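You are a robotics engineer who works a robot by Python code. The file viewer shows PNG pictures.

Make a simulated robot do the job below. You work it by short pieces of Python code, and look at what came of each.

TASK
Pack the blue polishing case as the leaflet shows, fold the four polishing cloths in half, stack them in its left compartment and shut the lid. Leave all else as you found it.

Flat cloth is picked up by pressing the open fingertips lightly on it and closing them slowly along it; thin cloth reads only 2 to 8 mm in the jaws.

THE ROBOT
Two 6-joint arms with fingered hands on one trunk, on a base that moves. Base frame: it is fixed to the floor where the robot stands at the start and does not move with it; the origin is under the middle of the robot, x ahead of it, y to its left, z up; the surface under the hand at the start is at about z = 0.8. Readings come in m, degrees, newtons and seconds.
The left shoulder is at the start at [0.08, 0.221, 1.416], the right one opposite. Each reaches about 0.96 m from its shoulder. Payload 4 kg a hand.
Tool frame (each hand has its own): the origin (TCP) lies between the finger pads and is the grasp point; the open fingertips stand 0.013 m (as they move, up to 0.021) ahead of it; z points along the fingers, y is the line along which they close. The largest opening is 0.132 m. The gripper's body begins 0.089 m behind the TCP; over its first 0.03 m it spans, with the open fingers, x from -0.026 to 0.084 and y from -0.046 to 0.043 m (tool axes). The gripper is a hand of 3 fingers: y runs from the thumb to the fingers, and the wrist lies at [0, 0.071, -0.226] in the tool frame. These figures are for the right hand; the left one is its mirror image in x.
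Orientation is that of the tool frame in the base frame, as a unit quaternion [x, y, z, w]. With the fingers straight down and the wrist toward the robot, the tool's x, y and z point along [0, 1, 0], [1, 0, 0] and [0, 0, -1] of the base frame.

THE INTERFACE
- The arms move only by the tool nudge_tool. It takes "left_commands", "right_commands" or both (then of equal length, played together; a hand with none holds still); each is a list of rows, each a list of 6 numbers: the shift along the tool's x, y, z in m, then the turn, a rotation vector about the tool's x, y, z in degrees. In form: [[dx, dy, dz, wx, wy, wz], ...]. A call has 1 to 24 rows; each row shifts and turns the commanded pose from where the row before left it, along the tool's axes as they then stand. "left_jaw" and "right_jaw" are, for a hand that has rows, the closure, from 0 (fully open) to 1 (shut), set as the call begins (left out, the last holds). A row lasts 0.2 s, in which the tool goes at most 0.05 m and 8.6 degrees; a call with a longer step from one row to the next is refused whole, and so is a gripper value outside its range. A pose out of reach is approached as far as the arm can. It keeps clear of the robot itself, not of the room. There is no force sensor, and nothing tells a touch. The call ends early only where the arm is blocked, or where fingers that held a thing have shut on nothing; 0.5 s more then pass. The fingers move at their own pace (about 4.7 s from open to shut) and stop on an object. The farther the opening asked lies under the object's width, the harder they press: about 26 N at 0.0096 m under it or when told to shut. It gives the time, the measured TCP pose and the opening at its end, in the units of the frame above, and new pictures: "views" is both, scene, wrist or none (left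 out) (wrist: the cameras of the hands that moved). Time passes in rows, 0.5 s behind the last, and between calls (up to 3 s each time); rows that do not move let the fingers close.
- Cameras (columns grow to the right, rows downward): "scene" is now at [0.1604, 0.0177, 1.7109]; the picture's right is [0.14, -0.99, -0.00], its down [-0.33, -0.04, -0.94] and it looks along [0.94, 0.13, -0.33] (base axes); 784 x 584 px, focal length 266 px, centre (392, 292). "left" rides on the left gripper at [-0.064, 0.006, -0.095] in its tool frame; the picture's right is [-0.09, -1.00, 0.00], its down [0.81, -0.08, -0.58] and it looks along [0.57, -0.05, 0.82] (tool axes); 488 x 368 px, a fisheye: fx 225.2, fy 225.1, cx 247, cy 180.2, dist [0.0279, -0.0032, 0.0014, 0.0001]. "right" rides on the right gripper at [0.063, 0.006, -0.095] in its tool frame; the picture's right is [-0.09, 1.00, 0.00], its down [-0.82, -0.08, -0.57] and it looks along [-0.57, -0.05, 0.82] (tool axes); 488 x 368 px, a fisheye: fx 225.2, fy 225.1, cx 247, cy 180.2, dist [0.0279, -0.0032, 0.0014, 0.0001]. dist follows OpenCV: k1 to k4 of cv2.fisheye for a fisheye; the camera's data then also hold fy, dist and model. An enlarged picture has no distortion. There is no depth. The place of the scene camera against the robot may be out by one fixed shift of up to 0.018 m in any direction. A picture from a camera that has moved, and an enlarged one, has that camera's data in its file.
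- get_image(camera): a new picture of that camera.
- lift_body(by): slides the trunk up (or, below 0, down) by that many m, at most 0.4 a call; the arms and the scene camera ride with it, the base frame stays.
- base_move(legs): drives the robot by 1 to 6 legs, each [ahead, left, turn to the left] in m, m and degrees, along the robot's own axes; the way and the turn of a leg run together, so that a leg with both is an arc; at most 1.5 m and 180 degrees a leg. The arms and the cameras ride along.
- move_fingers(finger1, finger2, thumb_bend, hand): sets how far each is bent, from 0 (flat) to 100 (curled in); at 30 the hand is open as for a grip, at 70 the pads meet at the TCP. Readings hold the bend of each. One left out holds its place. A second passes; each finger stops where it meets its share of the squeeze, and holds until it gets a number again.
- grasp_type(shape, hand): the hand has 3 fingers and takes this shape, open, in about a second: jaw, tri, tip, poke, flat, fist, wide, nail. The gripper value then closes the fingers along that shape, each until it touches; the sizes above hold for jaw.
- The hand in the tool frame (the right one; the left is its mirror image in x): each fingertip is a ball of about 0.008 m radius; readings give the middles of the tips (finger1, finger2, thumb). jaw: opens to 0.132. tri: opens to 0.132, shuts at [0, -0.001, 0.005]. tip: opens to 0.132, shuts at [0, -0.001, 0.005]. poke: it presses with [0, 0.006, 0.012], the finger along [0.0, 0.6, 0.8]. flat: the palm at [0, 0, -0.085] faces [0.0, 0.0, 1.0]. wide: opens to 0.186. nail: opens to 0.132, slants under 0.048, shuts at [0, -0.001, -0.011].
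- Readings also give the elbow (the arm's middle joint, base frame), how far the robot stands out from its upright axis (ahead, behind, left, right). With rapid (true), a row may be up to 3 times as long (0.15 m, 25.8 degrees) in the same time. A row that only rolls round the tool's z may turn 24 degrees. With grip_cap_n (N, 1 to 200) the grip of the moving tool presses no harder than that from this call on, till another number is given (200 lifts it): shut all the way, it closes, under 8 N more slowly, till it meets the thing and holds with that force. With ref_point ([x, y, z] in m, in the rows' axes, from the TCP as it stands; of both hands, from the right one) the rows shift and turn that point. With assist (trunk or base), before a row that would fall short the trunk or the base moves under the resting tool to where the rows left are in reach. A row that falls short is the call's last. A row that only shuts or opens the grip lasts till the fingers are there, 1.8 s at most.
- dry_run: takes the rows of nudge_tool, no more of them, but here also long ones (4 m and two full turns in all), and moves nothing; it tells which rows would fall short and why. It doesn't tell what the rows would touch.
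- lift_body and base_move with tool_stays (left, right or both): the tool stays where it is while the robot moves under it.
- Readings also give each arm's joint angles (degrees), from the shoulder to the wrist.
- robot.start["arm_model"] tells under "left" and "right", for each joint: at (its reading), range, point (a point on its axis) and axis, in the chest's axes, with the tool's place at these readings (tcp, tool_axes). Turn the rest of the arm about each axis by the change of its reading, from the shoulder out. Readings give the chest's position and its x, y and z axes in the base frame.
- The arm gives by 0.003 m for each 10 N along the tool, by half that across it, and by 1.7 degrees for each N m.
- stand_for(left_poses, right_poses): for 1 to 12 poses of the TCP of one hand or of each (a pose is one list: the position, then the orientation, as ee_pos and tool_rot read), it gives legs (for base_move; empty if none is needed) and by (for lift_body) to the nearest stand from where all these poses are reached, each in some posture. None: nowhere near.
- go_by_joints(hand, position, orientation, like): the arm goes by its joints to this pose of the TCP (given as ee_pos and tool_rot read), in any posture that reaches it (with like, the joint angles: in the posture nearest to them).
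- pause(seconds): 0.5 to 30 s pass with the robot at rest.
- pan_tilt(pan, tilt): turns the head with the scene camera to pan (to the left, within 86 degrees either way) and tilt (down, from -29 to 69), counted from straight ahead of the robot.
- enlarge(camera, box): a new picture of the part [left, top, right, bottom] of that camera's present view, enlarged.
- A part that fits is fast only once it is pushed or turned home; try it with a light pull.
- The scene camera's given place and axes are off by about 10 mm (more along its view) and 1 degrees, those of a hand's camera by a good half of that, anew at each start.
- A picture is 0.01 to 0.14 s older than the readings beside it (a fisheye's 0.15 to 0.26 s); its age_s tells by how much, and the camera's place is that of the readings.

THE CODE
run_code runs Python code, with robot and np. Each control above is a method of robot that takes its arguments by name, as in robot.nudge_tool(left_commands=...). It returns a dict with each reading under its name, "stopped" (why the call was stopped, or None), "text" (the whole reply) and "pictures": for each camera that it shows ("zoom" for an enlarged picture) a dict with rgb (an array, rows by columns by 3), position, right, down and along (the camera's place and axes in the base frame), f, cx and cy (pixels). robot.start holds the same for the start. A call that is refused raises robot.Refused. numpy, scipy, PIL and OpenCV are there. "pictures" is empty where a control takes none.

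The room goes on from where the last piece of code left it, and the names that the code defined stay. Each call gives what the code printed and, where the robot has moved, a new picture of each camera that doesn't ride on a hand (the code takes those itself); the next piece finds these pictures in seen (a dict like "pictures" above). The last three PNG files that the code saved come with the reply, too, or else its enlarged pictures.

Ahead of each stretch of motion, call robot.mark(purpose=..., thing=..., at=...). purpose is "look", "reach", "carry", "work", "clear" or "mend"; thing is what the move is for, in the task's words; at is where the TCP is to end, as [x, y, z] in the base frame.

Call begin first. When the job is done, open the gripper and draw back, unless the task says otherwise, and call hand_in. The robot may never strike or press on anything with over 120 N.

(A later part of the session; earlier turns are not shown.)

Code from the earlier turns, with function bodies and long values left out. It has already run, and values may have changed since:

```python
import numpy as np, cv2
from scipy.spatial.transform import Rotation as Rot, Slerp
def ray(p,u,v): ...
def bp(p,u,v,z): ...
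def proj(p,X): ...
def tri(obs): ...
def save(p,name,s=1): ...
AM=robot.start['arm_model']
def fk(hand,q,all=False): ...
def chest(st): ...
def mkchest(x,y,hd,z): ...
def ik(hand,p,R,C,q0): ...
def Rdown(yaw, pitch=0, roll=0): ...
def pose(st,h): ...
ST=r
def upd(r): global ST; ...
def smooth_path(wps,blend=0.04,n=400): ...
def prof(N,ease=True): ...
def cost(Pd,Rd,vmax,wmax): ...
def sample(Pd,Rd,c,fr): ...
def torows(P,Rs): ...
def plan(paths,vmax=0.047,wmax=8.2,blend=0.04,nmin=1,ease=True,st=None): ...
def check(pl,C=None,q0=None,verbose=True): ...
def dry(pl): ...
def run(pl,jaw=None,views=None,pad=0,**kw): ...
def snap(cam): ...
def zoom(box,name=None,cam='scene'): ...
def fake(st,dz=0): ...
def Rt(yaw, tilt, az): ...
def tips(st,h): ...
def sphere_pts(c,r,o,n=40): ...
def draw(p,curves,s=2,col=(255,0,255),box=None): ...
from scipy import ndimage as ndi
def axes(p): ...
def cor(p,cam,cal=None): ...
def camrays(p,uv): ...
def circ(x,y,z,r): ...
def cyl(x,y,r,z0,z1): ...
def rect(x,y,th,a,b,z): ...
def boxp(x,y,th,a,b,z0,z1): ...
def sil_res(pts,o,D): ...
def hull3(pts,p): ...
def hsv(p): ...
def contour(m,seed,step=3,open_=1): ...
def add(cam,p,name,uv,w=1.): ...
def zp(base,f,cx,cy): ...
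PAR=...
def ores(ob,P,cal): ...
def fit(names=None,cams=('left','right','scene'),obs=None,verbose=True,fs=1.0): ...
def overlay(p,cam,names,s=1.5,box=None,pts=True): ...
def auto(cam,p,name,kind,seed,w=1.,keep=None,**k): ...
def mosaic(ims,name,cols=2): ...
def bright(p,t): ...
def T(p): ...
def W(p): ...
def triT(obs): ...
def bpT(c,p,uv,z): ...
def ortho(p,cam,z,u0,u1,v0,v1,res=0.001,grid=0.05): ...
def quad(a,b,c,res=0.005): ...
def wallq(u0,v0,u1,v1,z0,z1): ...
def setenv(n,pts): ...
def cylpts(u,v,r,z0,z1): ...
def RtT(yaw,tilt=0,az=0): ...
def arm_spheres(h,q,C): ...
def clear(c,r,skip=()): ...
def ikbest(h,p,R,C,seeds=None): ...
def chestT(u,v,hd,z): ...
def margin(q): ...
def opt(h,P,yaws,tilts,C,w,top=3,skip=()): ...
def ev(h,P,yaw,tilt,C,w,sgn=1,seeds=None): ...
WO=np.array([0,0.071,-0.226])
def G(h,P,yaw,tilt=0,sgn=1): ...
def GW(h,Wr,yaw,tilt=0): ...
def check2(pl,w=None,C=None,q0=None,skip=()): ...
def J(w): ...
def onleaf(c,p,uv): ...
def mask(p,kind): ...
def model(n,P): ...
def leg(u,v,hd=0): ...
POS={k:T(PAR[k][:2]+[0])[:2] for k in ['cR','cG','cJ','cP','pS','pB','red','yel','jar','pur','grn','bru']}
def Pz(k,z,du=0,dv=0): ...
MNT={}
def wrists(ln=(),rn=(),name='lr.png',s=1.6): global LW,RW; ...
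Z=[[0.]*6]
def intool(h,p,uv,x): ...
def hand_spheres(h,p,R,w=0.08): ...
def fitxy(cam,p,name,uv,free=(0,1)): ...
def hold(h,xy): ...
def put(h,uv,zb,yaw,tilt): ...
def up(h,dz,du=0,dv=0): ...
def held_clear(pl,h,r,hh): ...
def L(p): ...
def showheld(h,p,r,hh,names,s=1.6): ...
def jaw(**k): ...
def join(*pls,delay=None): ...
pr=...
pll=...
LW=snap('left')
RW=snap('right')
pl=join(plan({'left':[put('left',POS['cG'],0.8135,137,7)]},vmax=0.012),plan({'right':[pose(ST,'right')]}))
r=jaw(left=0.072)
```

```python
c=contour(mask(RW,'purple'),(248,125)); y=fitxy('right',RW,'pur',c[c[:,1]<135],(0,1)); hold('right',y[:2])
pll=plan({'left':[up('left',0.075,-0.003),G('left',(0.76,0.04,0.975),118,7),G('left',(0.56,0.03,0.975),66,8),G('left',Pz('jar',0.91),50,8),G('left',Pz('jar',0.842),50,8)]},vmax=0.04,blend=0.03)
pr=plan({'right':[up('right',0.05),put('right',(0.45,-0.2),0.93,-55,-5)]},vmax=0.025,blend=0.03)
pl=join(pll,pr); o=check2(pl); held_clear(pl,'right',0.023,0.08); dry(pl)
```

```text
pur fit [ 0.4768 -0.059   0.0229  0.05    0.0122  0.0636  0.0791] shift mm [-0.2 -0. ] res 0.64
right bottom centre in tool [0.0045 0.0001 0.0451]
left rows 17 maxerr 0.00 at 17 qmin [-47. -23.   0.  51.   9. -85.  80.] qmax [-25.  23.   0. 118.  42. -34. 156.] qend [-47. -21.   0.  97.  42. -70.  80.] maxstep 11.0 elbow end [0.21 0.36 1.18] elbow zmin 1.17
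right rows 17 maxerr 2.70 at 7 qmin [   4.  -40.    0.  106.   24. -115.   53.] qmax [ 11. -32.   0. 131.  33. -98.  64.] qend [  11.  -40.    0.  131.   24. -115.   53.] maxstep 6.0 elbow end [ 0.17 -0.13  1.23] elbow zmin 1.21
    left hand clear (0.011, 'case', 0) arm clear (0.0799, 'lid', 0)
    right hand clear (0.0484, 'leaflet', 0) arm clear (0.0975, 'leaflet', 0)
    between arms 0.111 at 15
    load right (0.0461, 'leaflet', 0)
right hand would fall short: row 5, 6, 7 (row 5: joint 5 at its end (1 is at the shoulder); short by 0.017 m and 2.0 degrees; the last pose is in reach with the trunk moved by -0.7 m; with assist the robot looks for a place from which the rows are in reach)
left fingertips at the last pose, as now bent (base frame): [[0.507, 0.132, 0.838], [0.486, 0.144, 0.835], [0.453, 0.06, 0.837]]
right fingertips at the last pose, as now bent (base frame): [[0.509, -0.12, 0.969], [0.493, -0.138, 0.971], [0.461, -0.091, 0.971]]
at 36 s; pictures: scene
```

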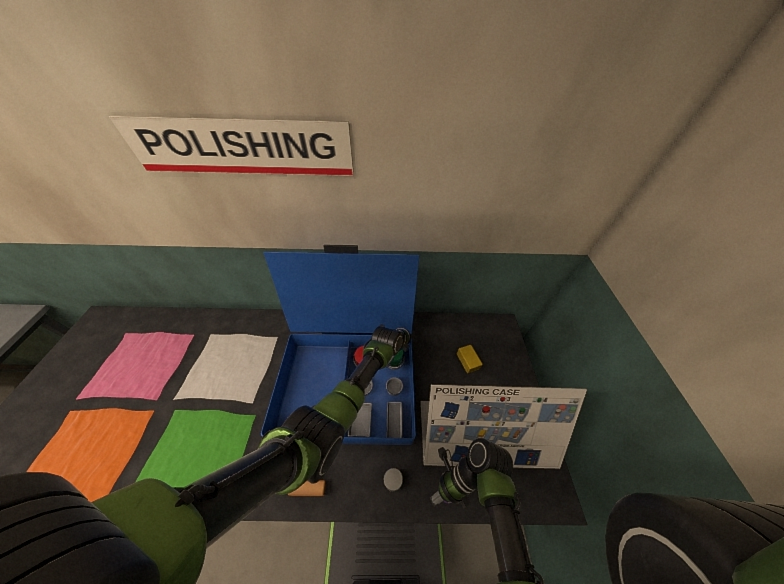

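```python
PARK=put('right',(0.46,-0.17),0.905,-85,-5)
pr=plan({'right':[up('right',0.04),PARK]},vmax=0.025,blend=0.03)
pl=join(pll,pr); o=check2(pl); held_clear(pl,'right',0.023,0.08); dry(pl)
F=dict(ST); F['right_ee_pos']=PARK[0]; F['right_tool_rot']=Rot.from_matrix(PARK[1]).as_quat()
for mid in [(-80,-55,-20),(-85,-70,-35)]:
    p2=plan({'right':[put('right',(0.51,-0.03),0.92,mid[0],-5),put('right',(0.63,0.015),0.92,mid[1],-5),put('right',(0.745,0.008),0.90,mid[2],-5),put('right',POS['cP'],0.865,-8,-5),put('right',POS['cP'],0.8135,-8,-5)]},vmax=0.04,blend=0.03,st=F)
    check2(p2,q0={'right':o['right'][-1]}); held_clear(p2,'right',0.023,0.08)
```

```text
left rows 17 maxerr 0.00 at 17 qmin [-47. -23.   0.  51.   9. -85.  80.] qmax [-25.  23.   0. 118.  42. -34. 156.] qend [-47. -21.   0.  97.  42. -70.  80.] maxstep 11.0 elbow end [0.21 0.36 1.18] elbow zmin 1.17
right rows 17 maxerr 0.00 at 6 qmin [   4.  -38.    0.  106.   32. -106.   61.] qmax [ 18. -32.   0. 126.  36. -98.  74.] qend [  18.  -38.    0.  126.   36. -106.   74.] maxstep 5.0 elbow end [ 0.18 -0.1   1.23] elbow zmin 1.21
    left hand clear (0.011, 'case', 0) arm clear (0.0799, 'lid', 0)
    right hand clear (0.0484, 'leaflet', 0) arm clear (0.0975, 'leaflet', 0)
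    between arms 0.063 at 14
    load right (0.0461, 'leaflet', 0)
right hand would fall short: row 5, 6 (row 5: the arm would meet the robot's body; short by 0.013 m and 4.0 degrees; the last pose is in reach with the trunk moved by -0.7 m; with assist the robot looks for a place from which the rows are in reach)
left fingertips at the last pose, as now bent (base frame): [[0.507, 0.132, 0.838], [0.486, 0.144, 0.835], [0.453, 0.06, 0.837]]
right fingertips at the last pose, as now bent (base frame): [[0.503, -0.101, 0.944], [0.48, -0.108, 0.946], [0.476, -0.052, 0.946]]
right rows 15 maxerr 2.30 at 12 qmin [ -27.  -38.    0.   40.   17. -115.   33.] qmax [ 18.  29.   0. 126.  41. -88. 109.] qend [ -23.   29.    0.   40.   17. -106.   33.] maxstep 15.0 elbow end [ 0.56 -0.    1.24] elbow zmin 1.17
    right hand clear (0.0316, 'case', 15) arm clear (0.0423, 'leaflet', 15)
    between arms -0.091 at 15
    load right (0.027, 'case', 6)
right rows 17 maxerr 1.21 at 14 qmin [ -27.  -38.    0.   40.   17. -115.   33.] qmax [ 18.  29.   0. 126.  41. -84. 113.] qend [ -23.   29.    0.   40.   17. -106.   33.] maxstep 14.0 elbow end [ 0.56 -0.    1.24] elbow zmin 1.17
    right hand clear (0.0316, 'case', 17) arm clear (0.0423, 'leaflet', 17)
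    between arms -0.091 at 17
    load right (0.027, 'case', 6)
at 36 s; pictures: scene
```

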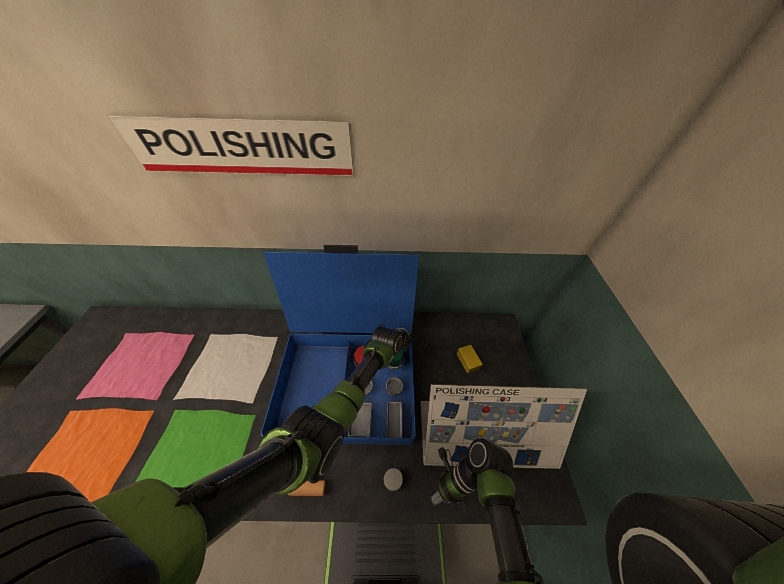

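```python
for yaw in (35,45,55):
    pll=plan({'left':[up('left',0.075,-0.003),G('left',(0.76,0.05,0.975),118,7),G('left',(0.56,0.04,0.975),yaw+16,8),G('left',Pz('jar',0.91),yaw,8),G('left',Pz('jar',0.842),yaw,8)]},vmax=0.04,blend=0.03)
    o=check2(pll)
```

```text
left rows 19 maxerr 0.00 at 19 qmin [-45. -20.   0.  51.   9. -97.  68.] qmax [-23.  23.   0. 117.  41. -34. 156.] qend [-45. -18.   0.  95.  41. -81.  68.] maxstep 11.0 elbow end [0.23 0.35 1.18] elbow zmin 1.17
    left hand clear (0.011, 'case', 0) arm clear (0.0799, 'lid', 0)
    between arms 0.051 at 19
left rows 17 maxerr 0.00 at 17 qmin [-46. -22.   0.  51.   9. -89.  76.] qmax [-23.  23.   0. 118.  42. -34. 155.] qend [-46. -20.   0.  97.  42. -74.  76.] maxstep 12.0 elbow end [0.22 0.36 1.18] elbow zmin 1.17
    left hand clear (0.011, 'case', 0) arm clear (0.0799, 'lid', 0)
    between arms 0.047 at 15
left rows 16 maxerr 0.00 at 16 qmin [-48. -24.   0.  51.   9. -82.  85.] qmax [-23.  23.   0. 120.  42. -34. 156.] qend [-48. -21.   0.  98.  42. -66.  85.] maxstep 12.0 elbow end [0.21 0.37 1.18] elbow zmin 1.17
    left hand clear (0.011, 'case', 0) arm clear (0.0799, 'lid', 0)
    between arms 0.043 at 14
at 36 s; pictures: none, as the robot has not moved
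```

```python
yaw=42
pll=plan({'left':[up('left',0.075,-0.003),G('left',(0.76,0.05,0.975),118,7),G('left',(0.56,0.05,0.975),yaw+16,8),G('left',Pz('jar',0.91),yaw,8),G('left',Pz('jar',0.842),yaw,8)]},vmax=0.04,blend=0.03)
def ok(pl):
    kw={h+'_commands':torows(*pl[h])[:24] for h in pl}; t=robot.dry_run(**kw)['text']
    good=t.startswith('every row'); 
    if not good: print(t)
    return good
if ok(pll):
    robot.mark(purpose="reach", thing="silver polish jar", at=L(pll['left'][0][-1]))
    r=run(pll)
    wrists(['jar','jar^'],['pur','cap','jar'])
```

```text
left [0.4738 0.1004 0.8419] err mm [-0.9 -0.1 -0.1] deg 0.3 w 0.0715 q [-46.4, -19.6, 0.0, 96.6, 42.0, -75.3, 74.3]
at 41 s; pictures: scene, lr.png
```

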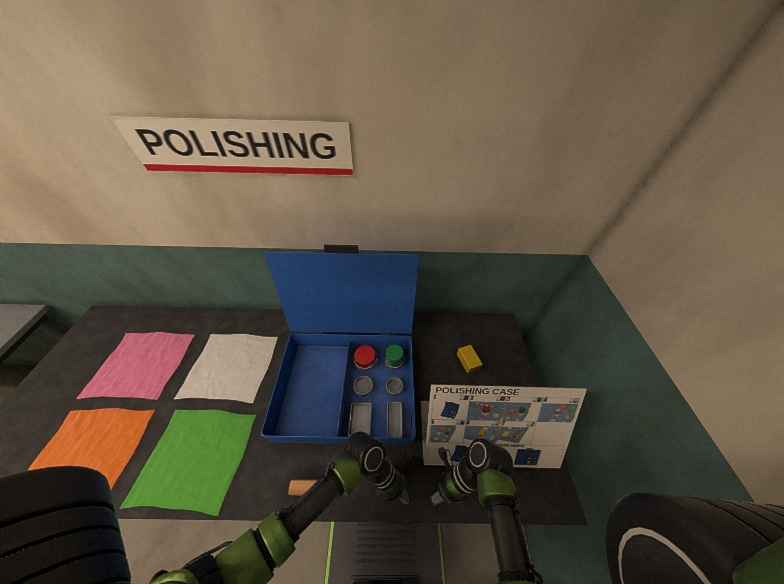

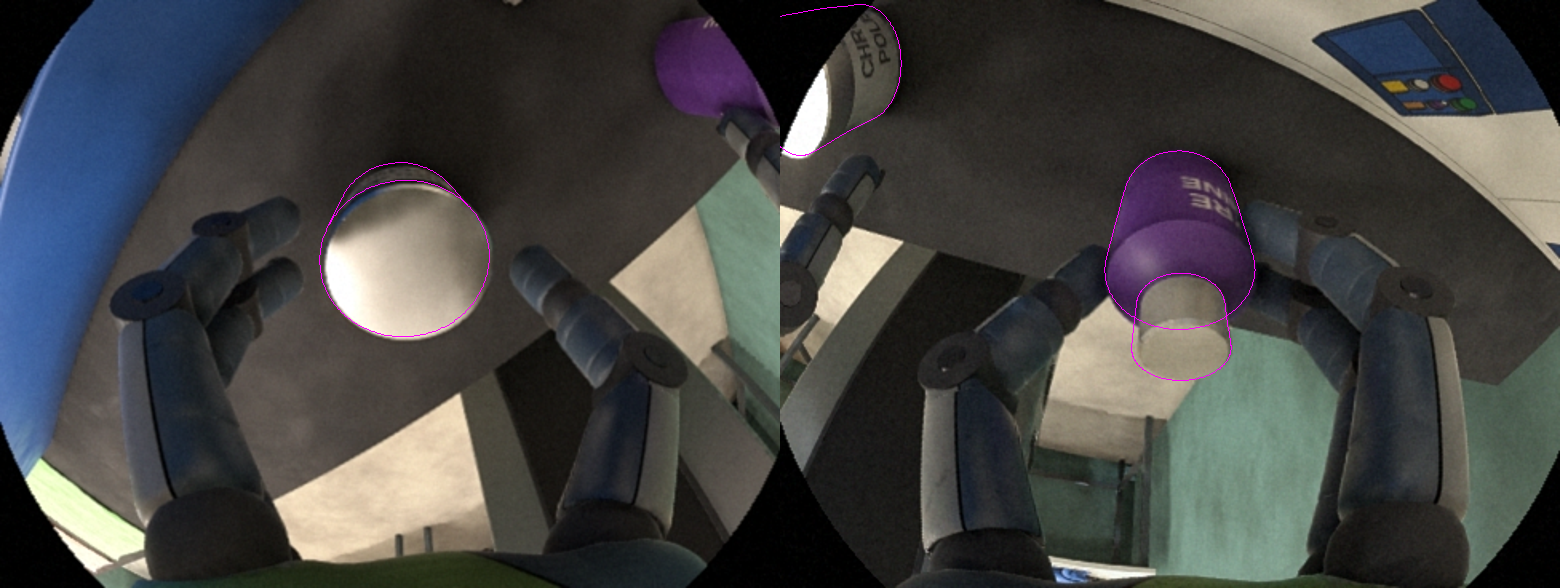

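```python
r=jaw(left=0.0,cap=12)
wrists(['jar','jar^'],['pur','cap'])
c=contour(bright(LW,70),(253,170)); y=fitxy('left',LW,'jar^',c[c[:,1]>150],(0,1)); hold('left',y[:2])
for ym,yp in((55,32),(65,35)):
    pll=plan({'left':[up('left',0.07),put('left',(0.53,0.03),0.925,ym,8),put('left',(0.65,0.08),0.925,ym,8),put('left',(0.75,0.11),0.89,yp+5,8),put('left',POS['cJ'],0.865,yp,8),put('left',POS['cJ'],0.843,yp,8)]},vmax=0.038,blend=0.03)
    o=check2(pll); held_clear(pll,'left',0.027,0.04); print(ok(pll))
```

```text
left w 0.047 [0.4743, 0.1001, 0.8412] [[-0.0119, 0.031, 0.0048], [0.0116, 0.0318, 0.0047], [0.0007, -0.0312, 0.0038]] None
jar^ fit [0.4727 0.1007 0.0268 0.0397] shift mm [-2.1  0.2] res 0.17
left bottom centre in tool [ 0.0067 -0.0005  0.0346]
left rows 13 maxerr 0.00 at 2 qmin [ -46.  -22.    0.   66.   31. -112.   39.] qmax [ -9.  15.   0. 116.  42. -76.  87.] qend [  -9.   15.    0.   66.   31. -107.   39.] maxstep 10.0 elbow end [0.42 0.31 1.19] elbow zmin 1.17
    left hand clear (0.0291, 'case', 13) arm clear (0.1079, 'lid', 13)
    between arms 0.049 at 2
    load left (0.032, 'case', 5)
True
left rows 14 maxerr 0.00 at 2 qmin [ -46.  -23.    0.   67.   32. -110.   42.] qmax [ -9.  14.   0. 118.  42. -76.  95.] qend [  -9.   14.    0.   67.   32. -106.   42.] maxstep 10.0 elbow end [0.42 0.32 1.19] elbow zmin 1.17
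    left hand clear (0.028, 'case', 14) arm clear (0.1084, 'case', 0)
    between arms 0.048 at 2
    load left (0.032, 'case', 6)
True
at 43 s; pictures: scene, lr.png
```

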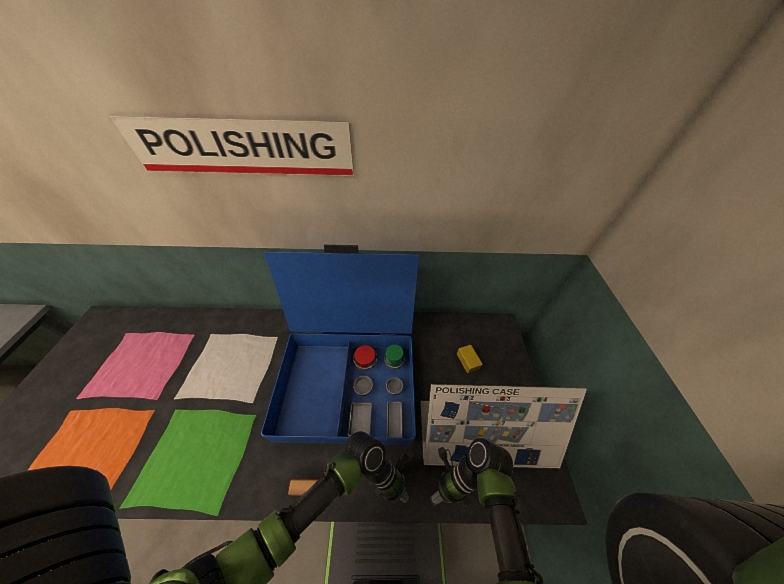

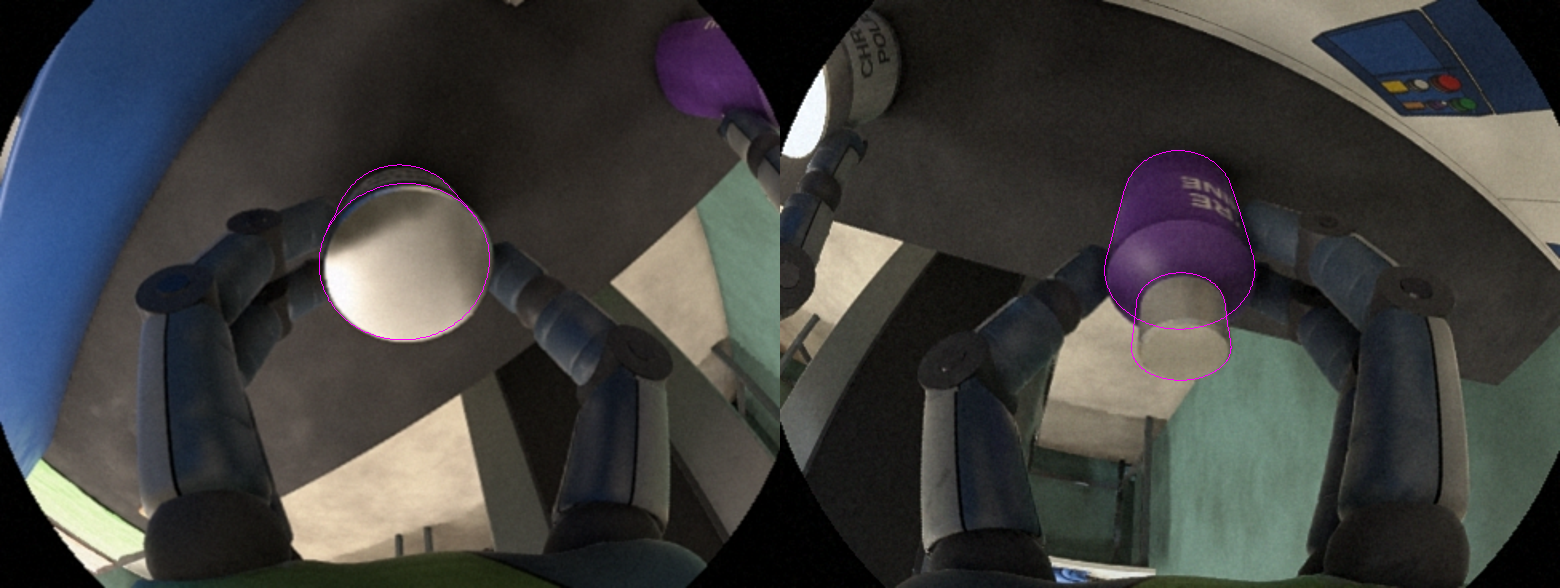

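```python
def then(pl,paths,**k):
    F=dict(ST)
    for h in pl: F[h+'_ee_pos']=pl[h][0][-1]; F[h+'_tool_rot']=pl[h][1][-1].as_quat()
    p2=plan(paths,st=F,**k); out={}
    for h in pl: out[h]=(np.vstack([pl[h][0],p2[h][0][1:]]),Rot.from_quat(np.vstack([pl[h][1].as_quat(),p2[h][1].as_quat()[1:]])))
    return out
pll=plan({'left':[up('left',0.07),put('left',(0.53,0.03),0.925,55,8),put('left',(0.65,0.08),0.925,55,8),put('left',(0.75,0.11),0.89,39,8),put('left',POS['cJ'],0.865,34,8),put('left',POS['cJ'],0.843,34,8)]},vmax=0.038,blend=0.03)
pll=then(pll,{'left':[put('left',POS['cJ'],0.8135,34,8)]},vmax=0.011)
if ok(pll):
    robot.mark(purpose="carry", thing="silver polish jar", at=L(pll['left'][0][-1]))
    r=run(pll)
    LW=snap('left'); sz=zoom([330,340,420,410])
    mosaic([showheld('left',LW,0.0268,0.04,['cR^','cG^','cJ^','cP^','pS^','pB^']),overlay(sz,'scene',['cJ^'],1)],'t.png')
```

```text
left [0.7267 0.2619 0.8485] err mm [ 0.6 -0.8 -0.2] deg 0.2 w 0.0468 q [-8.9, 15.3, 0.0, 60.5, 31.3, -101.9, 38.4]
at 46 s; pictures: scene, t.png
```

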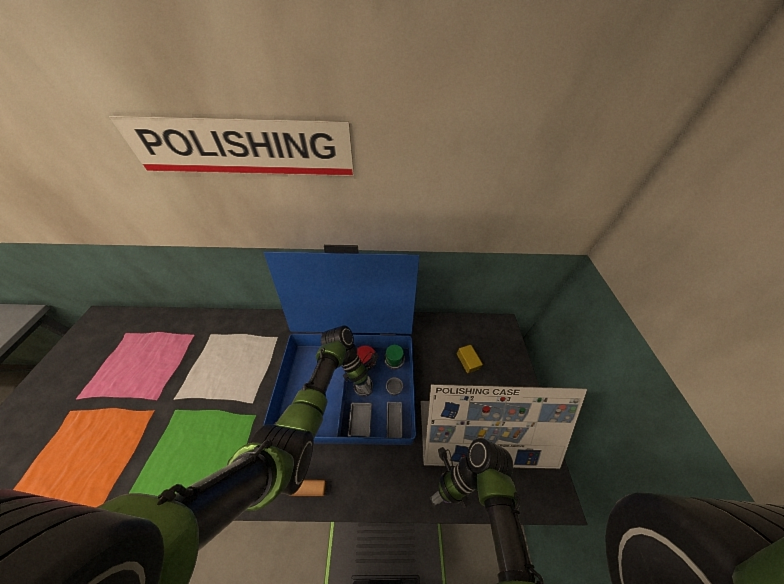

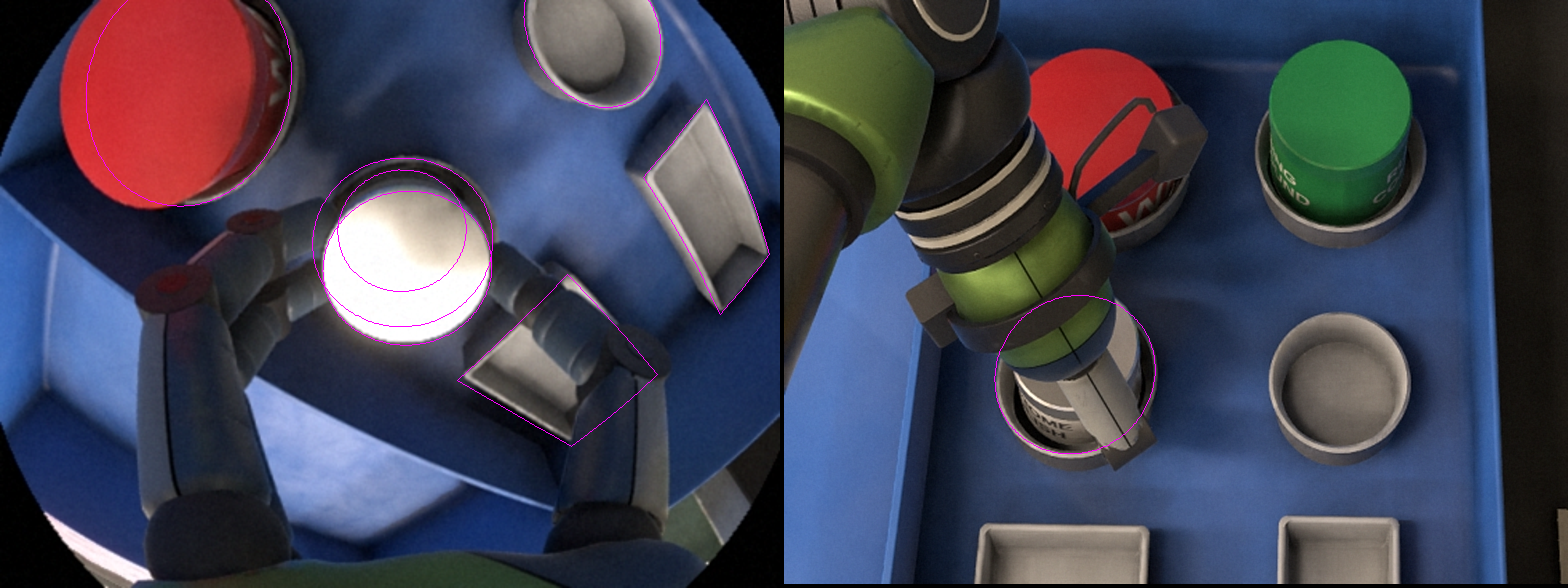

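```python
robot.mark(purpose="clear", thing="silver polish jar", at=ST['left_ee_pos'])
r=jaw(left=0.062)
C=chest(ST)
for z in(0.841,0.87,0.90,0.95):
    for t in(0,8,16):
        q,e=ik('left',W(Pz('bru',z)),RtT(0.4,t,0),C,[0,-30,0,110,0,-100,0]); print(z,t,q.round(),round(e,2))
for lean in(0,5,8):
    for w in(0.03,0.042):
        R=RtT(90,lean,-90); p=W(Pz('pB',0.8495,0,0.002)); q,e=ik('left',p,R,C,[-30,0,0,80,30,-70,100]); print(lean,w,clear(*hand_spheres('left',p,R,w)[:2]),q.round(),round(e,2))
```

```text
left w 0.0612 [0.7268, 0.2617, 0.8485] [[-0.0123, 0.0394, 0.0052], [0.0119, 0.0377, 0.0045], [-0.0001, -0.0392, 0.0038]] None
0.841 0 [   1.  -27.    0.  101.   -1. -115.   -2.] 0.0
0.841 8 [   2.  -32.    0.  105.   -1. -106.   -2.] 0.0
0.841 16 [  2. -36.   0. 108.  -1. -96.  -2.] 0.0
0.87 0 [   1.  -30.    0.  108.   -1. -115.   -2.] 1.19
0.87 8 [   2.  -33.    0.  111.   -1. -110.   -2.] 0.0
0.87 16 [   2.  -38.    0.  114.   -1. -100.   -3.] 0.0
0.9 0 [   1.  -34.    0.  115.   -1. -115.   -2.] 2.41
0.9 8 [   2.  -35.    0.  117.   -1. -115.   -2.] 0.0
0.9 16 [   2.  -40.    0.  120.   -1. -104.   -3.] 0.0
0.95 0 [   2.  -39.    0.  125.   -1. -115.   -3.] 4.28
0.95 8 [   2.  -40.    0.  127.   -1. -115.   -3.] 1.75
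0.95 16 [   2.  -41.    0.  129.   -1. -112.   -3.] 0.0
0 0.03 (0.0033, 'case') [-30.  -4.   0.  84.  39. -64. 107.] 0.0
0 0.042 (0.0018, 'case') [-30.  -4.   0.  84.  39. -64. 107.] 0.0
5 0.03 (0.0081, 'case') [-27.  -5.   0.  84.  45. -64. 101.] 0.0
5 0.042 (0.0067, 'case') [-27.  -5.   0.  84.  45. -64. 101.] 0.0
8 0.03 (0.0113, 'case') [-25.  -5.   0.  84.  49. -64.  98.] 0.0
8 0.042 (0.0098, 'case') [-25.  -5.   0.  84.  49. -64.  98.] 0.0
at 48 s; pictures: scene
```

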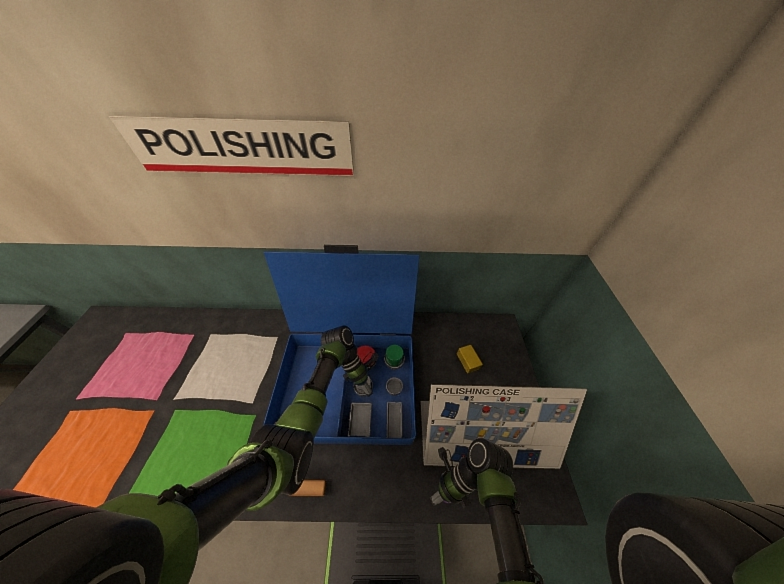

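```python
def lean(pr_,deg,az):
    ax=W([np.sin(np.radians(az)),-np.cos(np.radians(az)),0]); return pr_[0],Rot.from_rotvec(ax*np.radians(deg)).as_matrix()@pr_[1]
pll=plan({'left':[lean(up('left',0.07),4,0),lean(G('left',(0.69,0.17,0.965),32,8),12,0),(W((0.53,0.25,0.955)),RtT(12,22,0)),(W(Pz('bru',0.895,0.003)),RtT(0.4,12,0)),(W(Pz('bru',0.841)),RtT(0.4,2.5,0))]},vmax=0.04,blend=0.025)
pr=plan({'right':[lean(up('right',0.06,0.005,0.01),4,20),lean(put('right',(0.51,-0.04),0.925,-65,-5),8,35),lean(put('right',(0.63,0.015),0.925,-50,-5),9,35),lean(put('right',(0.745,0.008),0.895,-22,-5),8,30),lean(put('right',POS['cP'],0.865,-12,-5),2,30),put('right',POS['cP'],0.843,-12,-5)]},vmax=0.038,blend=0.03)
pr=then(pr,{'right':[put('right',POS['cP'],0.8135,-12,-5)]},vmax=0.011)
pl=join(pll,pr,delay={'right':2}); o=check2(pl); held_clear(pl,'right',0.023,0.08); print(ok(pl)); print(o['left'][:,5].round(),o['right'][:,5].round())
```

```text
left rows 21 maxerr 0.77 at 6 qmin [  -9.  -36.    0.   59.   -1. -115.   -2.] qmax [   6.   16.    0.  125.   32. -102.   43.] qend [   1.  -28.    0.  103.   -1. -112.   -2.] maxstep 12.0 elbow end [0.15 0.27 1.2 ] elbow zmin 1.17
right rows 21 maxerr 0.67 at 15 qmin [ -25.  -36.    0.   41.   19. -115.   36.] qmax [  4.  29.   0. 124.  41. -93.  91.] qend [ -22.   29.    0.   41.   19. -106.   36.] maxstep 13.0 elbow end [ 0.56 -0.    1.24] elbow zmin 1.17
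    left hand clear (0.0167, 'case', 0) arm clear (0.1036, 'lid', 0)
    right hand clear (0.029, 'case', 20) arm clear (0.0398, 'leaflet', 21)
    between arms 0.122 at 9
    load right (0.0326, 'case', 9)
left hand would fall short: row 5, 6 (row 5: joint 5 at its end (1 is at the shoulder); short by 0.029 m and 2.0 degrees; another posture of the arm reaches the last pose; with assist the robot looks for a place from which the rows are in reach)
right hand would fall short: row 15 (row 15: joint 5 at its end (1 is at the shoulder); short by 0.024 m and 8.0 degrees; another posture of the arm reaches the last pose; with assist the robot looks for a place from which the rows are in reach)
left fingertips at the last pose, as now bent (base frame): [[0.445, 0.332, 0.838], [0.439, 0.355, 0.838], [0.365, 0.327, 0.836]]
right fingertips at the last pose, as now bent (base frame): [[0.774, 0.164, 0.854], [0.774, 0.14, 0.856], [0.719, 0.152, 0.856]]
False
[-102. -105. -109. -113. -115. -115. -115. -115. -115. -113. -110. -110. -110. -111. -112. -112. -112. -112. -112. -112. -112. -112.] [ -98.  -98.  -98.  -99. -100.  -98.  -95.  -93.  -95.  -99. -102. -105. -110. -113. -115. -115. -115. -113. -111. -109. -107. -106.]
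at 48 s; pictures: scene
```

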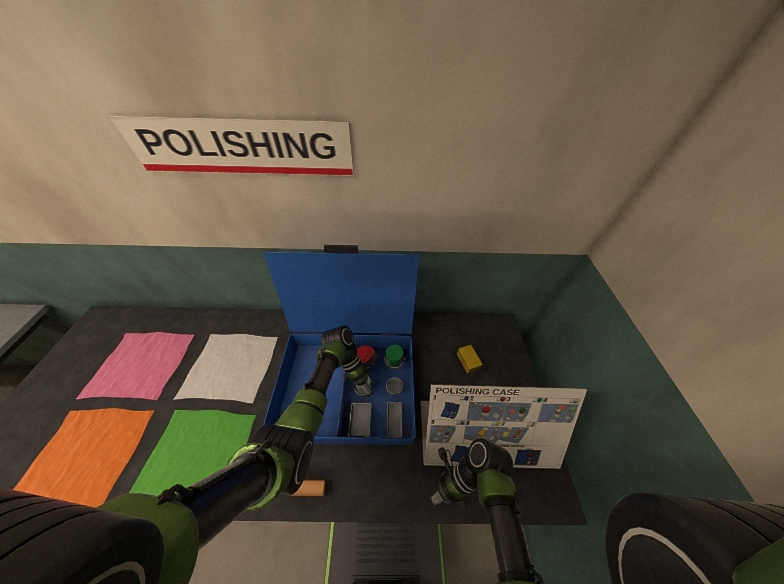

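```python
def relieve(pl,lim=111,C=None,q0=None):
    C=C or chest(ST); out={}
    for h,(P,Rs) in pl.items():
        q=(q0 or {}).get(h,ST[h+'_joint angles']); need=np.zeros(len(P)); axs=[]; sh=C[0]+C[1]@np.array(AM[h]['point'][1])
        for i in range(len(P)):
            R=Rs[i].as_matrix(); d=P[i]+R@WO-sh; a=np.arctan2(d[1],d[0]); ax=np.array([np.sin(a),-np.cos(a),0]); axs.append(ax)
            for t in np.arange(0,31,1.5):
                q2,e=ik(h,P[i],Rot.from_rotvec(ax*np.radians(t)).as_matrix()@R,C,q)
                if e<0.02 and abs(q2[5])<=lim: break
            need[i]=t; q=q2
        need[0]=0; need[-1]=0
        s=ndi.gaussian_filter1d(ndi.maximum_filter1d(need,3),0.8); s=np.maximum(s,need); s[0]=0; s[-1]=0
        same=np.r_[False,np.linalg.norm(np.diff(P,axis=0),axis=1)<1e-9]
        for i in range(len(P)):
            if np.linalg.norm(P[i]-P[-1])<1e-9 or np.linalg.norm(P[i]-P[0])<1e-9: s[i]=0
        R2=Rot.from_rotvec(np.array(axs)*np.radians(s)[:,None])*Rs
        out[h]=(P,R2); st=np.degrees((R2[:-1].inv()*R2[1:]).magnitude()).max(); print(h,'lean',s.round(),'max turn/row %.1f'%st)
    return out
pll=plan({'left':[lean(up('left',0.07),6,0),lean(G('left',(0.69,0.17,0.96),32,8),16,0),(W((0.53,0.25,0.95)),RtT(12,22,0)),(W(Pz('bru',0.895,0.003)),RtT(0.4,12,0)),(W(Pz('bru',0.841)),RtT(0.4,2.5,0))]},vmax=0.04,wmax=7,blend=0.025)
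pr=plan({'right':[lean(up('right',0.06,0.005,0.01),2,20),lean(put('right',(0.51,-0.04),0.925,-65,-5),4,35),lean(put('right',(0.63,0.015),0.925,-55,-5),6,35),lean(put('right',(0.745,0.008),0.895,-30,-5),8,30),lean(put('right',POS['cP'],0.865,-20,-5),4,30),put('right',POS['cP'],0.843,-18,-5)]},vmax=0.038,wmax=7,blend=0.03)
pr=then(pr,{'right':[put('right',POS['cP'],0.8135,-18,-5)]},vmax=0.011)
pl=join(relieve(pll,112),relieve(pr,112),delay={'right':1}); o=check2(pl); held_clear(pl,'right',0.023,0.08); print(ok(pl)); print(o['left'][:,5].round(),o['right'][:,5].round())
```

```text
left lean [0. 0. 0. 0. 2. 3. 3. 3. 3. 2. 0. 0. 0. 0. 0.] max turn/row 6.8
right lean [0. 0. 0. 0. 0. 0. 0. 0. 0. 0. 0. 1. 2. 3. 3. 3. 2. 1. 0. 0. 0.] max turn/row 6.9
left rows 21 maxerr 0.00 at 3 qmin [  -9.  -36.    0.   59.   -1. -112.   -2.] qmax [   6.   16.    0.  125.   32. -102.   42.] qend [   1.  -28.    0.  103.   -1. -112.   -2.] maxstep 13.0 elbow end [0.15 0.27 1.2 ] elbow zmin 1.17
right rows 21 maxerr 0.00 at 17 qmin [ -25.  -35.    0.   43.   22. -112.   41.] qmax [  4.  28.   0. 123.  41. -96.  95.] qend [ -22.   28.    0.   43.   22. -105.   41.] maxstep 9.0 elbow end [ 0.56 -0.01  1.23] elbow zmin 1.17
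    left hand clear (0.0167, 'case', 0) arm clear (0.1036, 'lid', 0)
    right hand clear (0.0249, 'case', 21) arm clear (0.0355, 'leaflet', 21)
    between arms 0.111 at 9
    load right (0.0322, 'case', 8)
True
[-102. -104. -108. -110. -111. -110. -111. -111. -110. -109. -109. -109. -110. -111. -112. -112. -112. -112. -112. -112. -112. -112.] [ -98.  -98. -100. -101. -100.  -97.  -96.  -97.  -99. -101. -103. -107. -109. -110. -111. -112. -111. -111. -110. -108. -106. -105.]
at 48 s; pictures: scene
```

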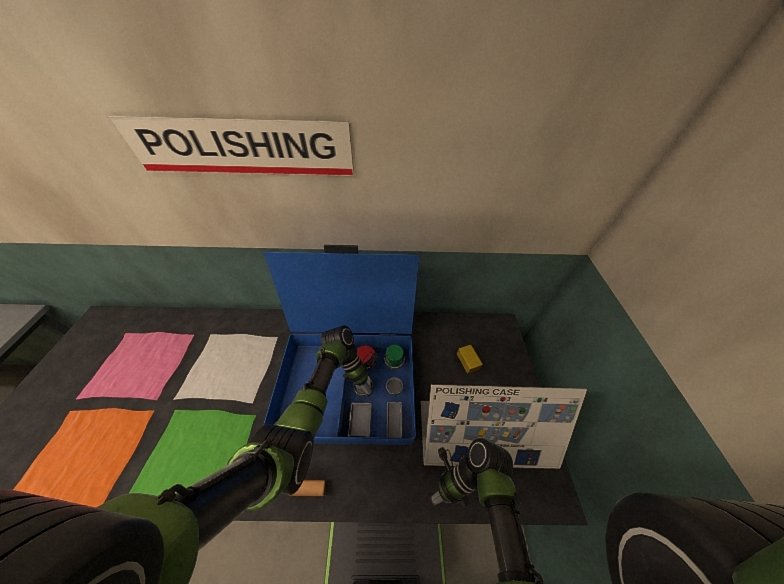

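```python
robot.mark(purpose="carry", thing="purple bottle", at=L(pl['right'][0][-1]))
r=run(pl)
LW=snap('left');RW=snap('right')
mosaic([overlay(LW,'left',['bru'],1.6),showheld('right',RW,0.023,0.053,['cR^','cG^','cJ^','cP^','pS^','pB^'])],'t.png')
```

```text
left [0.4046 0.3362 0.8413] err mm [0.1 0.7 0.3] deg 0.1 w 0.0614 q [1.2, -29.0, 0.0, 103.4, -1.0, -111.9, -1.7]
right [0.7463 0.1533 0.8594] err mm [-0.1  1.5  0.6] deg 0.5 w 0.0379 q [-21.6, 26.3, 0.0, 46.0, 22.4, -105.6, 41.5]
at 53 s; pictures: scene, t.png
```

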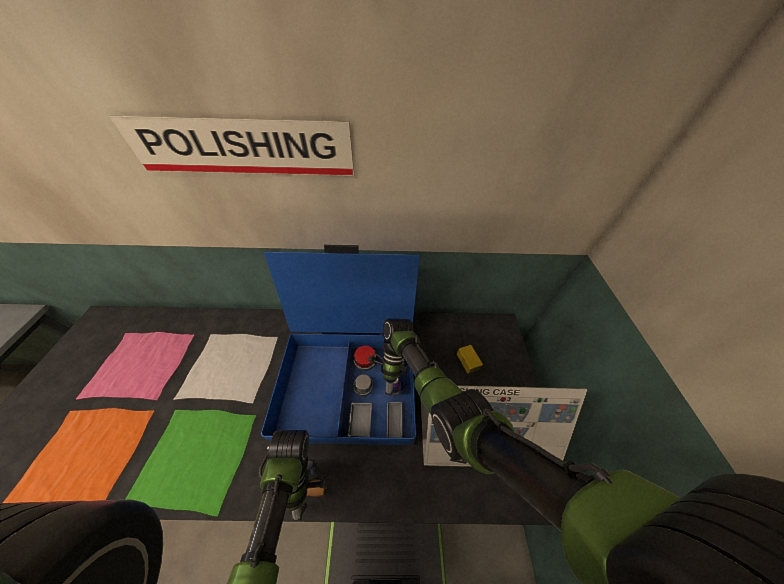

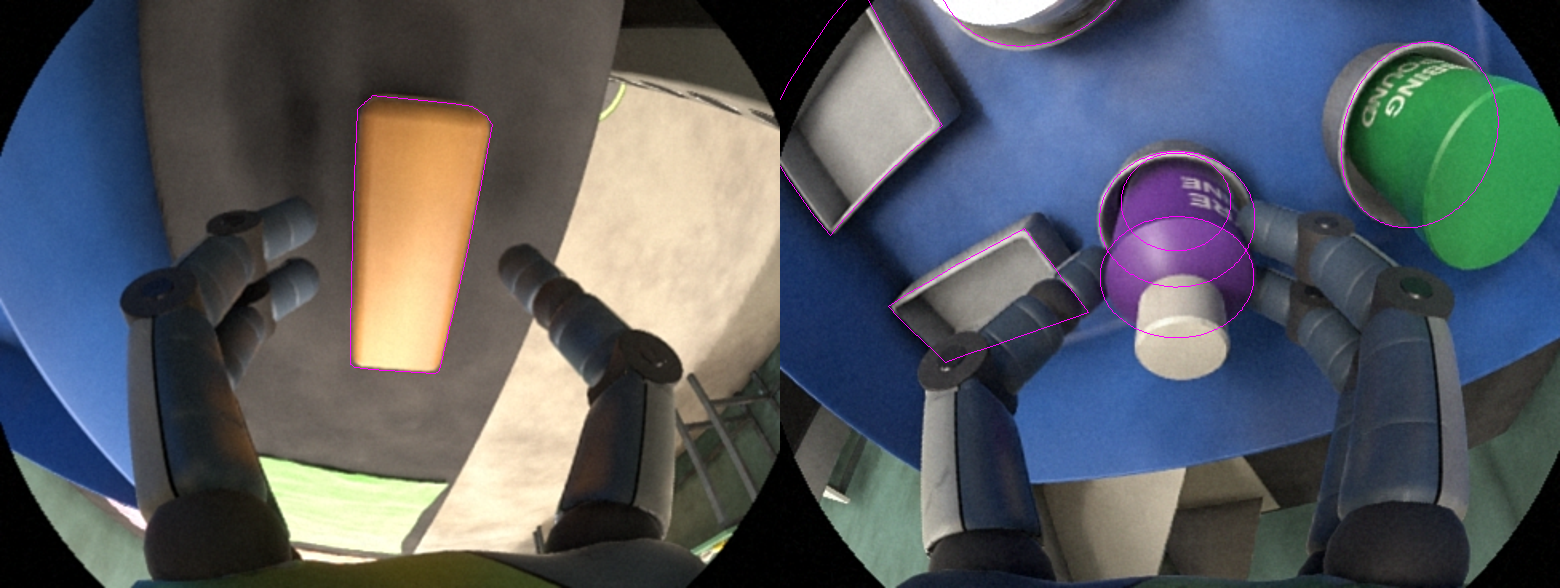

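```python
robot.mark(purpose="clear", thing="purple bottle", at=ST['right_ee_pos'])
r=jaw(left=0.0,right=0.075,cap=12)
wrists(['bru'],['cP^'])
c=contour(mask(LW,'orange'),(258,100)); y=fitxy('left',LW,'bru',c[c[:,1]<225],(0,1,2)); hold('left',y[:2]); BRUANG=y[2]
for tl_ in (11,13):
    pr=plan({'right':[up('right',0.075),G('right',(0.80,-0.03,0.97),-35,0),G('right',(0.86,-0.14,0.98),-60,8),G('right',Pz('yel',0.94,0,0.03),-70,tl_),G('right',Pz('yel',0.89),-70.1,tl_),G('right',Pz('yel',0.842),-70.1,tl_)]},vmax=0.035,wmax=7,blend=0.03)
    pr=relieve(pr,112); o=check2(pr); print(ok(pr)); print([clear(*arm_spheres('right',q,chest(ST)))[0] for q in o['right']])
```

```text
left w 0.0336 [0.4045, 0.3363, 0.841] [[-0.0124, 0.0239, 0.0055], [0.012, 0.0238, 0.0043], [-0.0001, -0.0242, 0.0028]] None
right w 0.0756 [0.7463, 0.1528, 0.8597] [[0.0118, 0.045, 0.0052], [-0.0128, 0.0453, 0.0049], [-0.0002, -0.0472, 0.0054]] None
bru fit [0.4035 0.3354 1.7732 0.0989 0.0358 0.0389 0.0128] shift mm [-1.  -0.1 -1.8] res 0.53
left bottom centre in tool [-0.0006 -0.0026  0.0349]
right lean [ 0.  8. 13. 15. 15. 13. 11.  8.  4.  1.  0.  0.  0.  0.  0.  0.  0.] max turn/row 8.3
right rows 16 maxerr 0.00 at 5 qmin [ -21.   12.    0.   25.   22. -111.   36.] qmax [ 19.  36.   0.  85.  39. -83.  62.] qend [ 19.  36.   0.  25.  37. -83.  36.] maxstep 19.0 elbow end [ 0.63 -0.15  1.26] elbow zmin 1.19
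    right hand clear (0.0229, 'case', 1) arm clear (0.0266, 'leaflet', 1)
    between arms 0.232 at 2
True
[0.0348, 0.0266, 0.0409, 0.0562, 0.0632, 0.0679, 0.069, 0.0697, 0.0713, 0.0689, 0.0663, 0.0637, 0.0586, 0.0506, 0.0428, 0.0405, 0.0444]
right lean [ 0.  8. 13. 15. 15. 13. 11.  8.  4.  1.  0.  0.  0.  0.  0.  0.  0.] max turn/row 8.3
right rows 16 maxerr 0.00 at 5 qmin [ -21.   12.    0.   29.   22. -111.   35.] qmax [ 20.  33.   0.  85.  39. -84.  62.] qend [ 20.  33.   0.  29.  38. -84.  35.] maxstep 19.0 elbow end [ 0.62 -0.16  1.25] elbow zmin 1.19
    right hand clear (0.0229, 'case', 1) arm clear (0.0266, 'leaflet', 1)
    between arms 0.232 at 2
True
[0.0348, 0.0266, 0.0409, 0.0562, 0.0632, 0.0679, 0.069, 0.0697, 0.0713, 0.0689, 0.0664, 0.0619, 0.0561, 0.0474, 0.0377, 0.0331, 0.0347]
at 54 s; pictures: scene, lr.png
```

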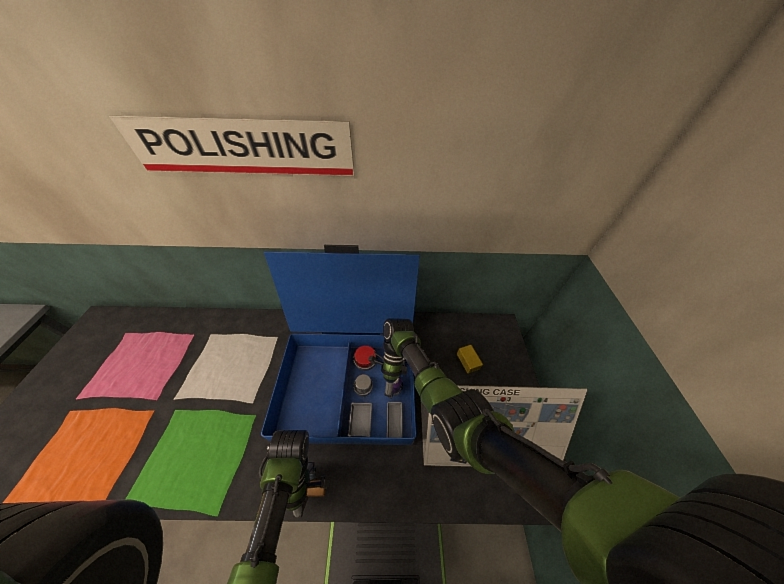

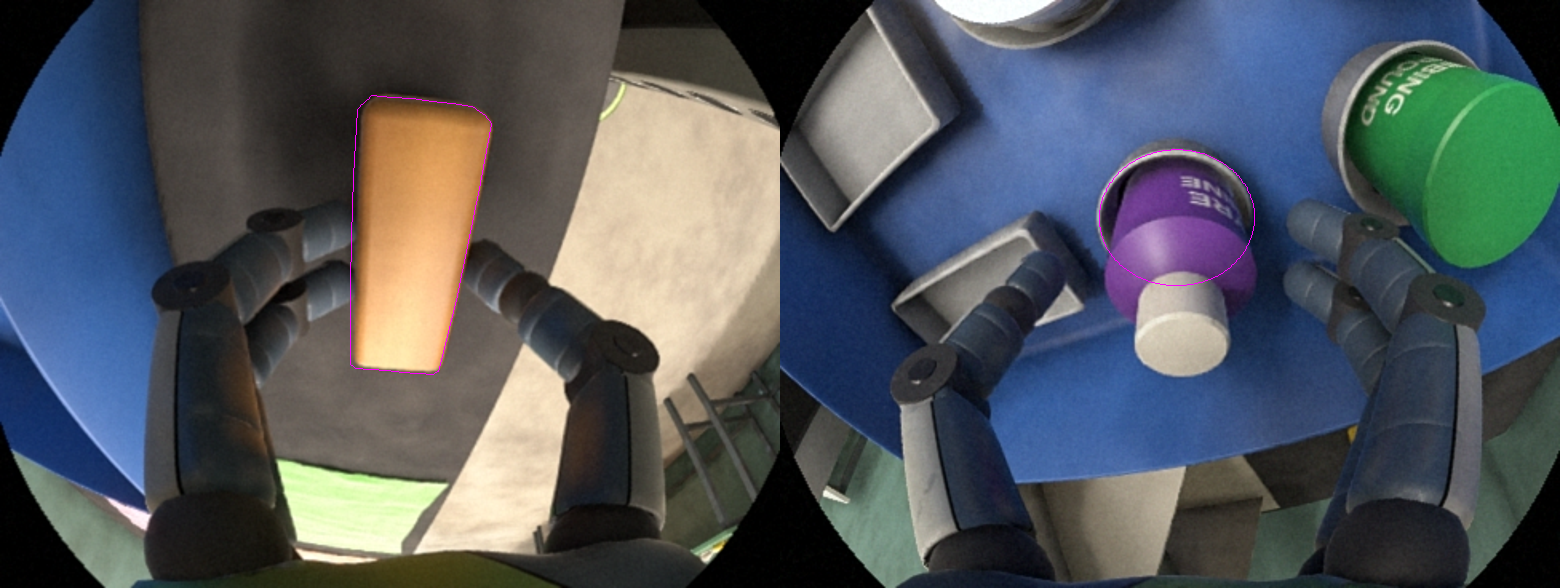

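```python
tl_=11
pr=plan({'right':[lean(up('right',0.075),6,25),lean(G('right',(0.80,-0.03,0.97),-38,0),8,20),G('right',(0.86,-0.14,0.98),-60,9),G('right',Pz('yel',0.94,0,0.03),-70,tl_),G('right',Pz('yel',0.89),-70.1,tl_),G('right',Pz('yel',0.842),-70.1,tl_)]},vmax=0.033,wmax=6.5,blend=0.03)
pr=relieve(pr,112); o=check2(pr)
if ok(pr):
    robot.mark(purpose="reach", thing="yellow sponge", at=L(pr['right'][0][-1]))
    r=run(pr); wrists(['bru'],['yel','yel^'])
```

```text
right lean [0. 4. 7. 8. 7. 6. 4. 2. 0. 0. 0. 0. 0. 0. 0. 0. 0. 0.] max turn/row 6.4
right rows 17 maxerr 0.00 at 1 qmin [ -21.   12.    0.   25.   22. -112.   36.] qmax [ 19.  36.   0.  84.  39. -83.  62.] qend [ 19.  36.   0.  25.  37. -83.  36.] maxstep 15.0 elbow end [ 0.63 -0.15  1.26] elbow zmin 1.19
    right hand clear (0.023, 'case', 1) arm clear (0.0293, 'leaflet', 1)
    between arms 0.234 at 2
right [ 0.911  -0.1069  0.8431] err mm [-0.2  0.3  1.1] deg 0.3 w 0.0756 q [19.2, 32.5, 0.0, 31.7, 36.3, -85.8, 37.7]
at 59 s; pictures: scene, lr.png
```

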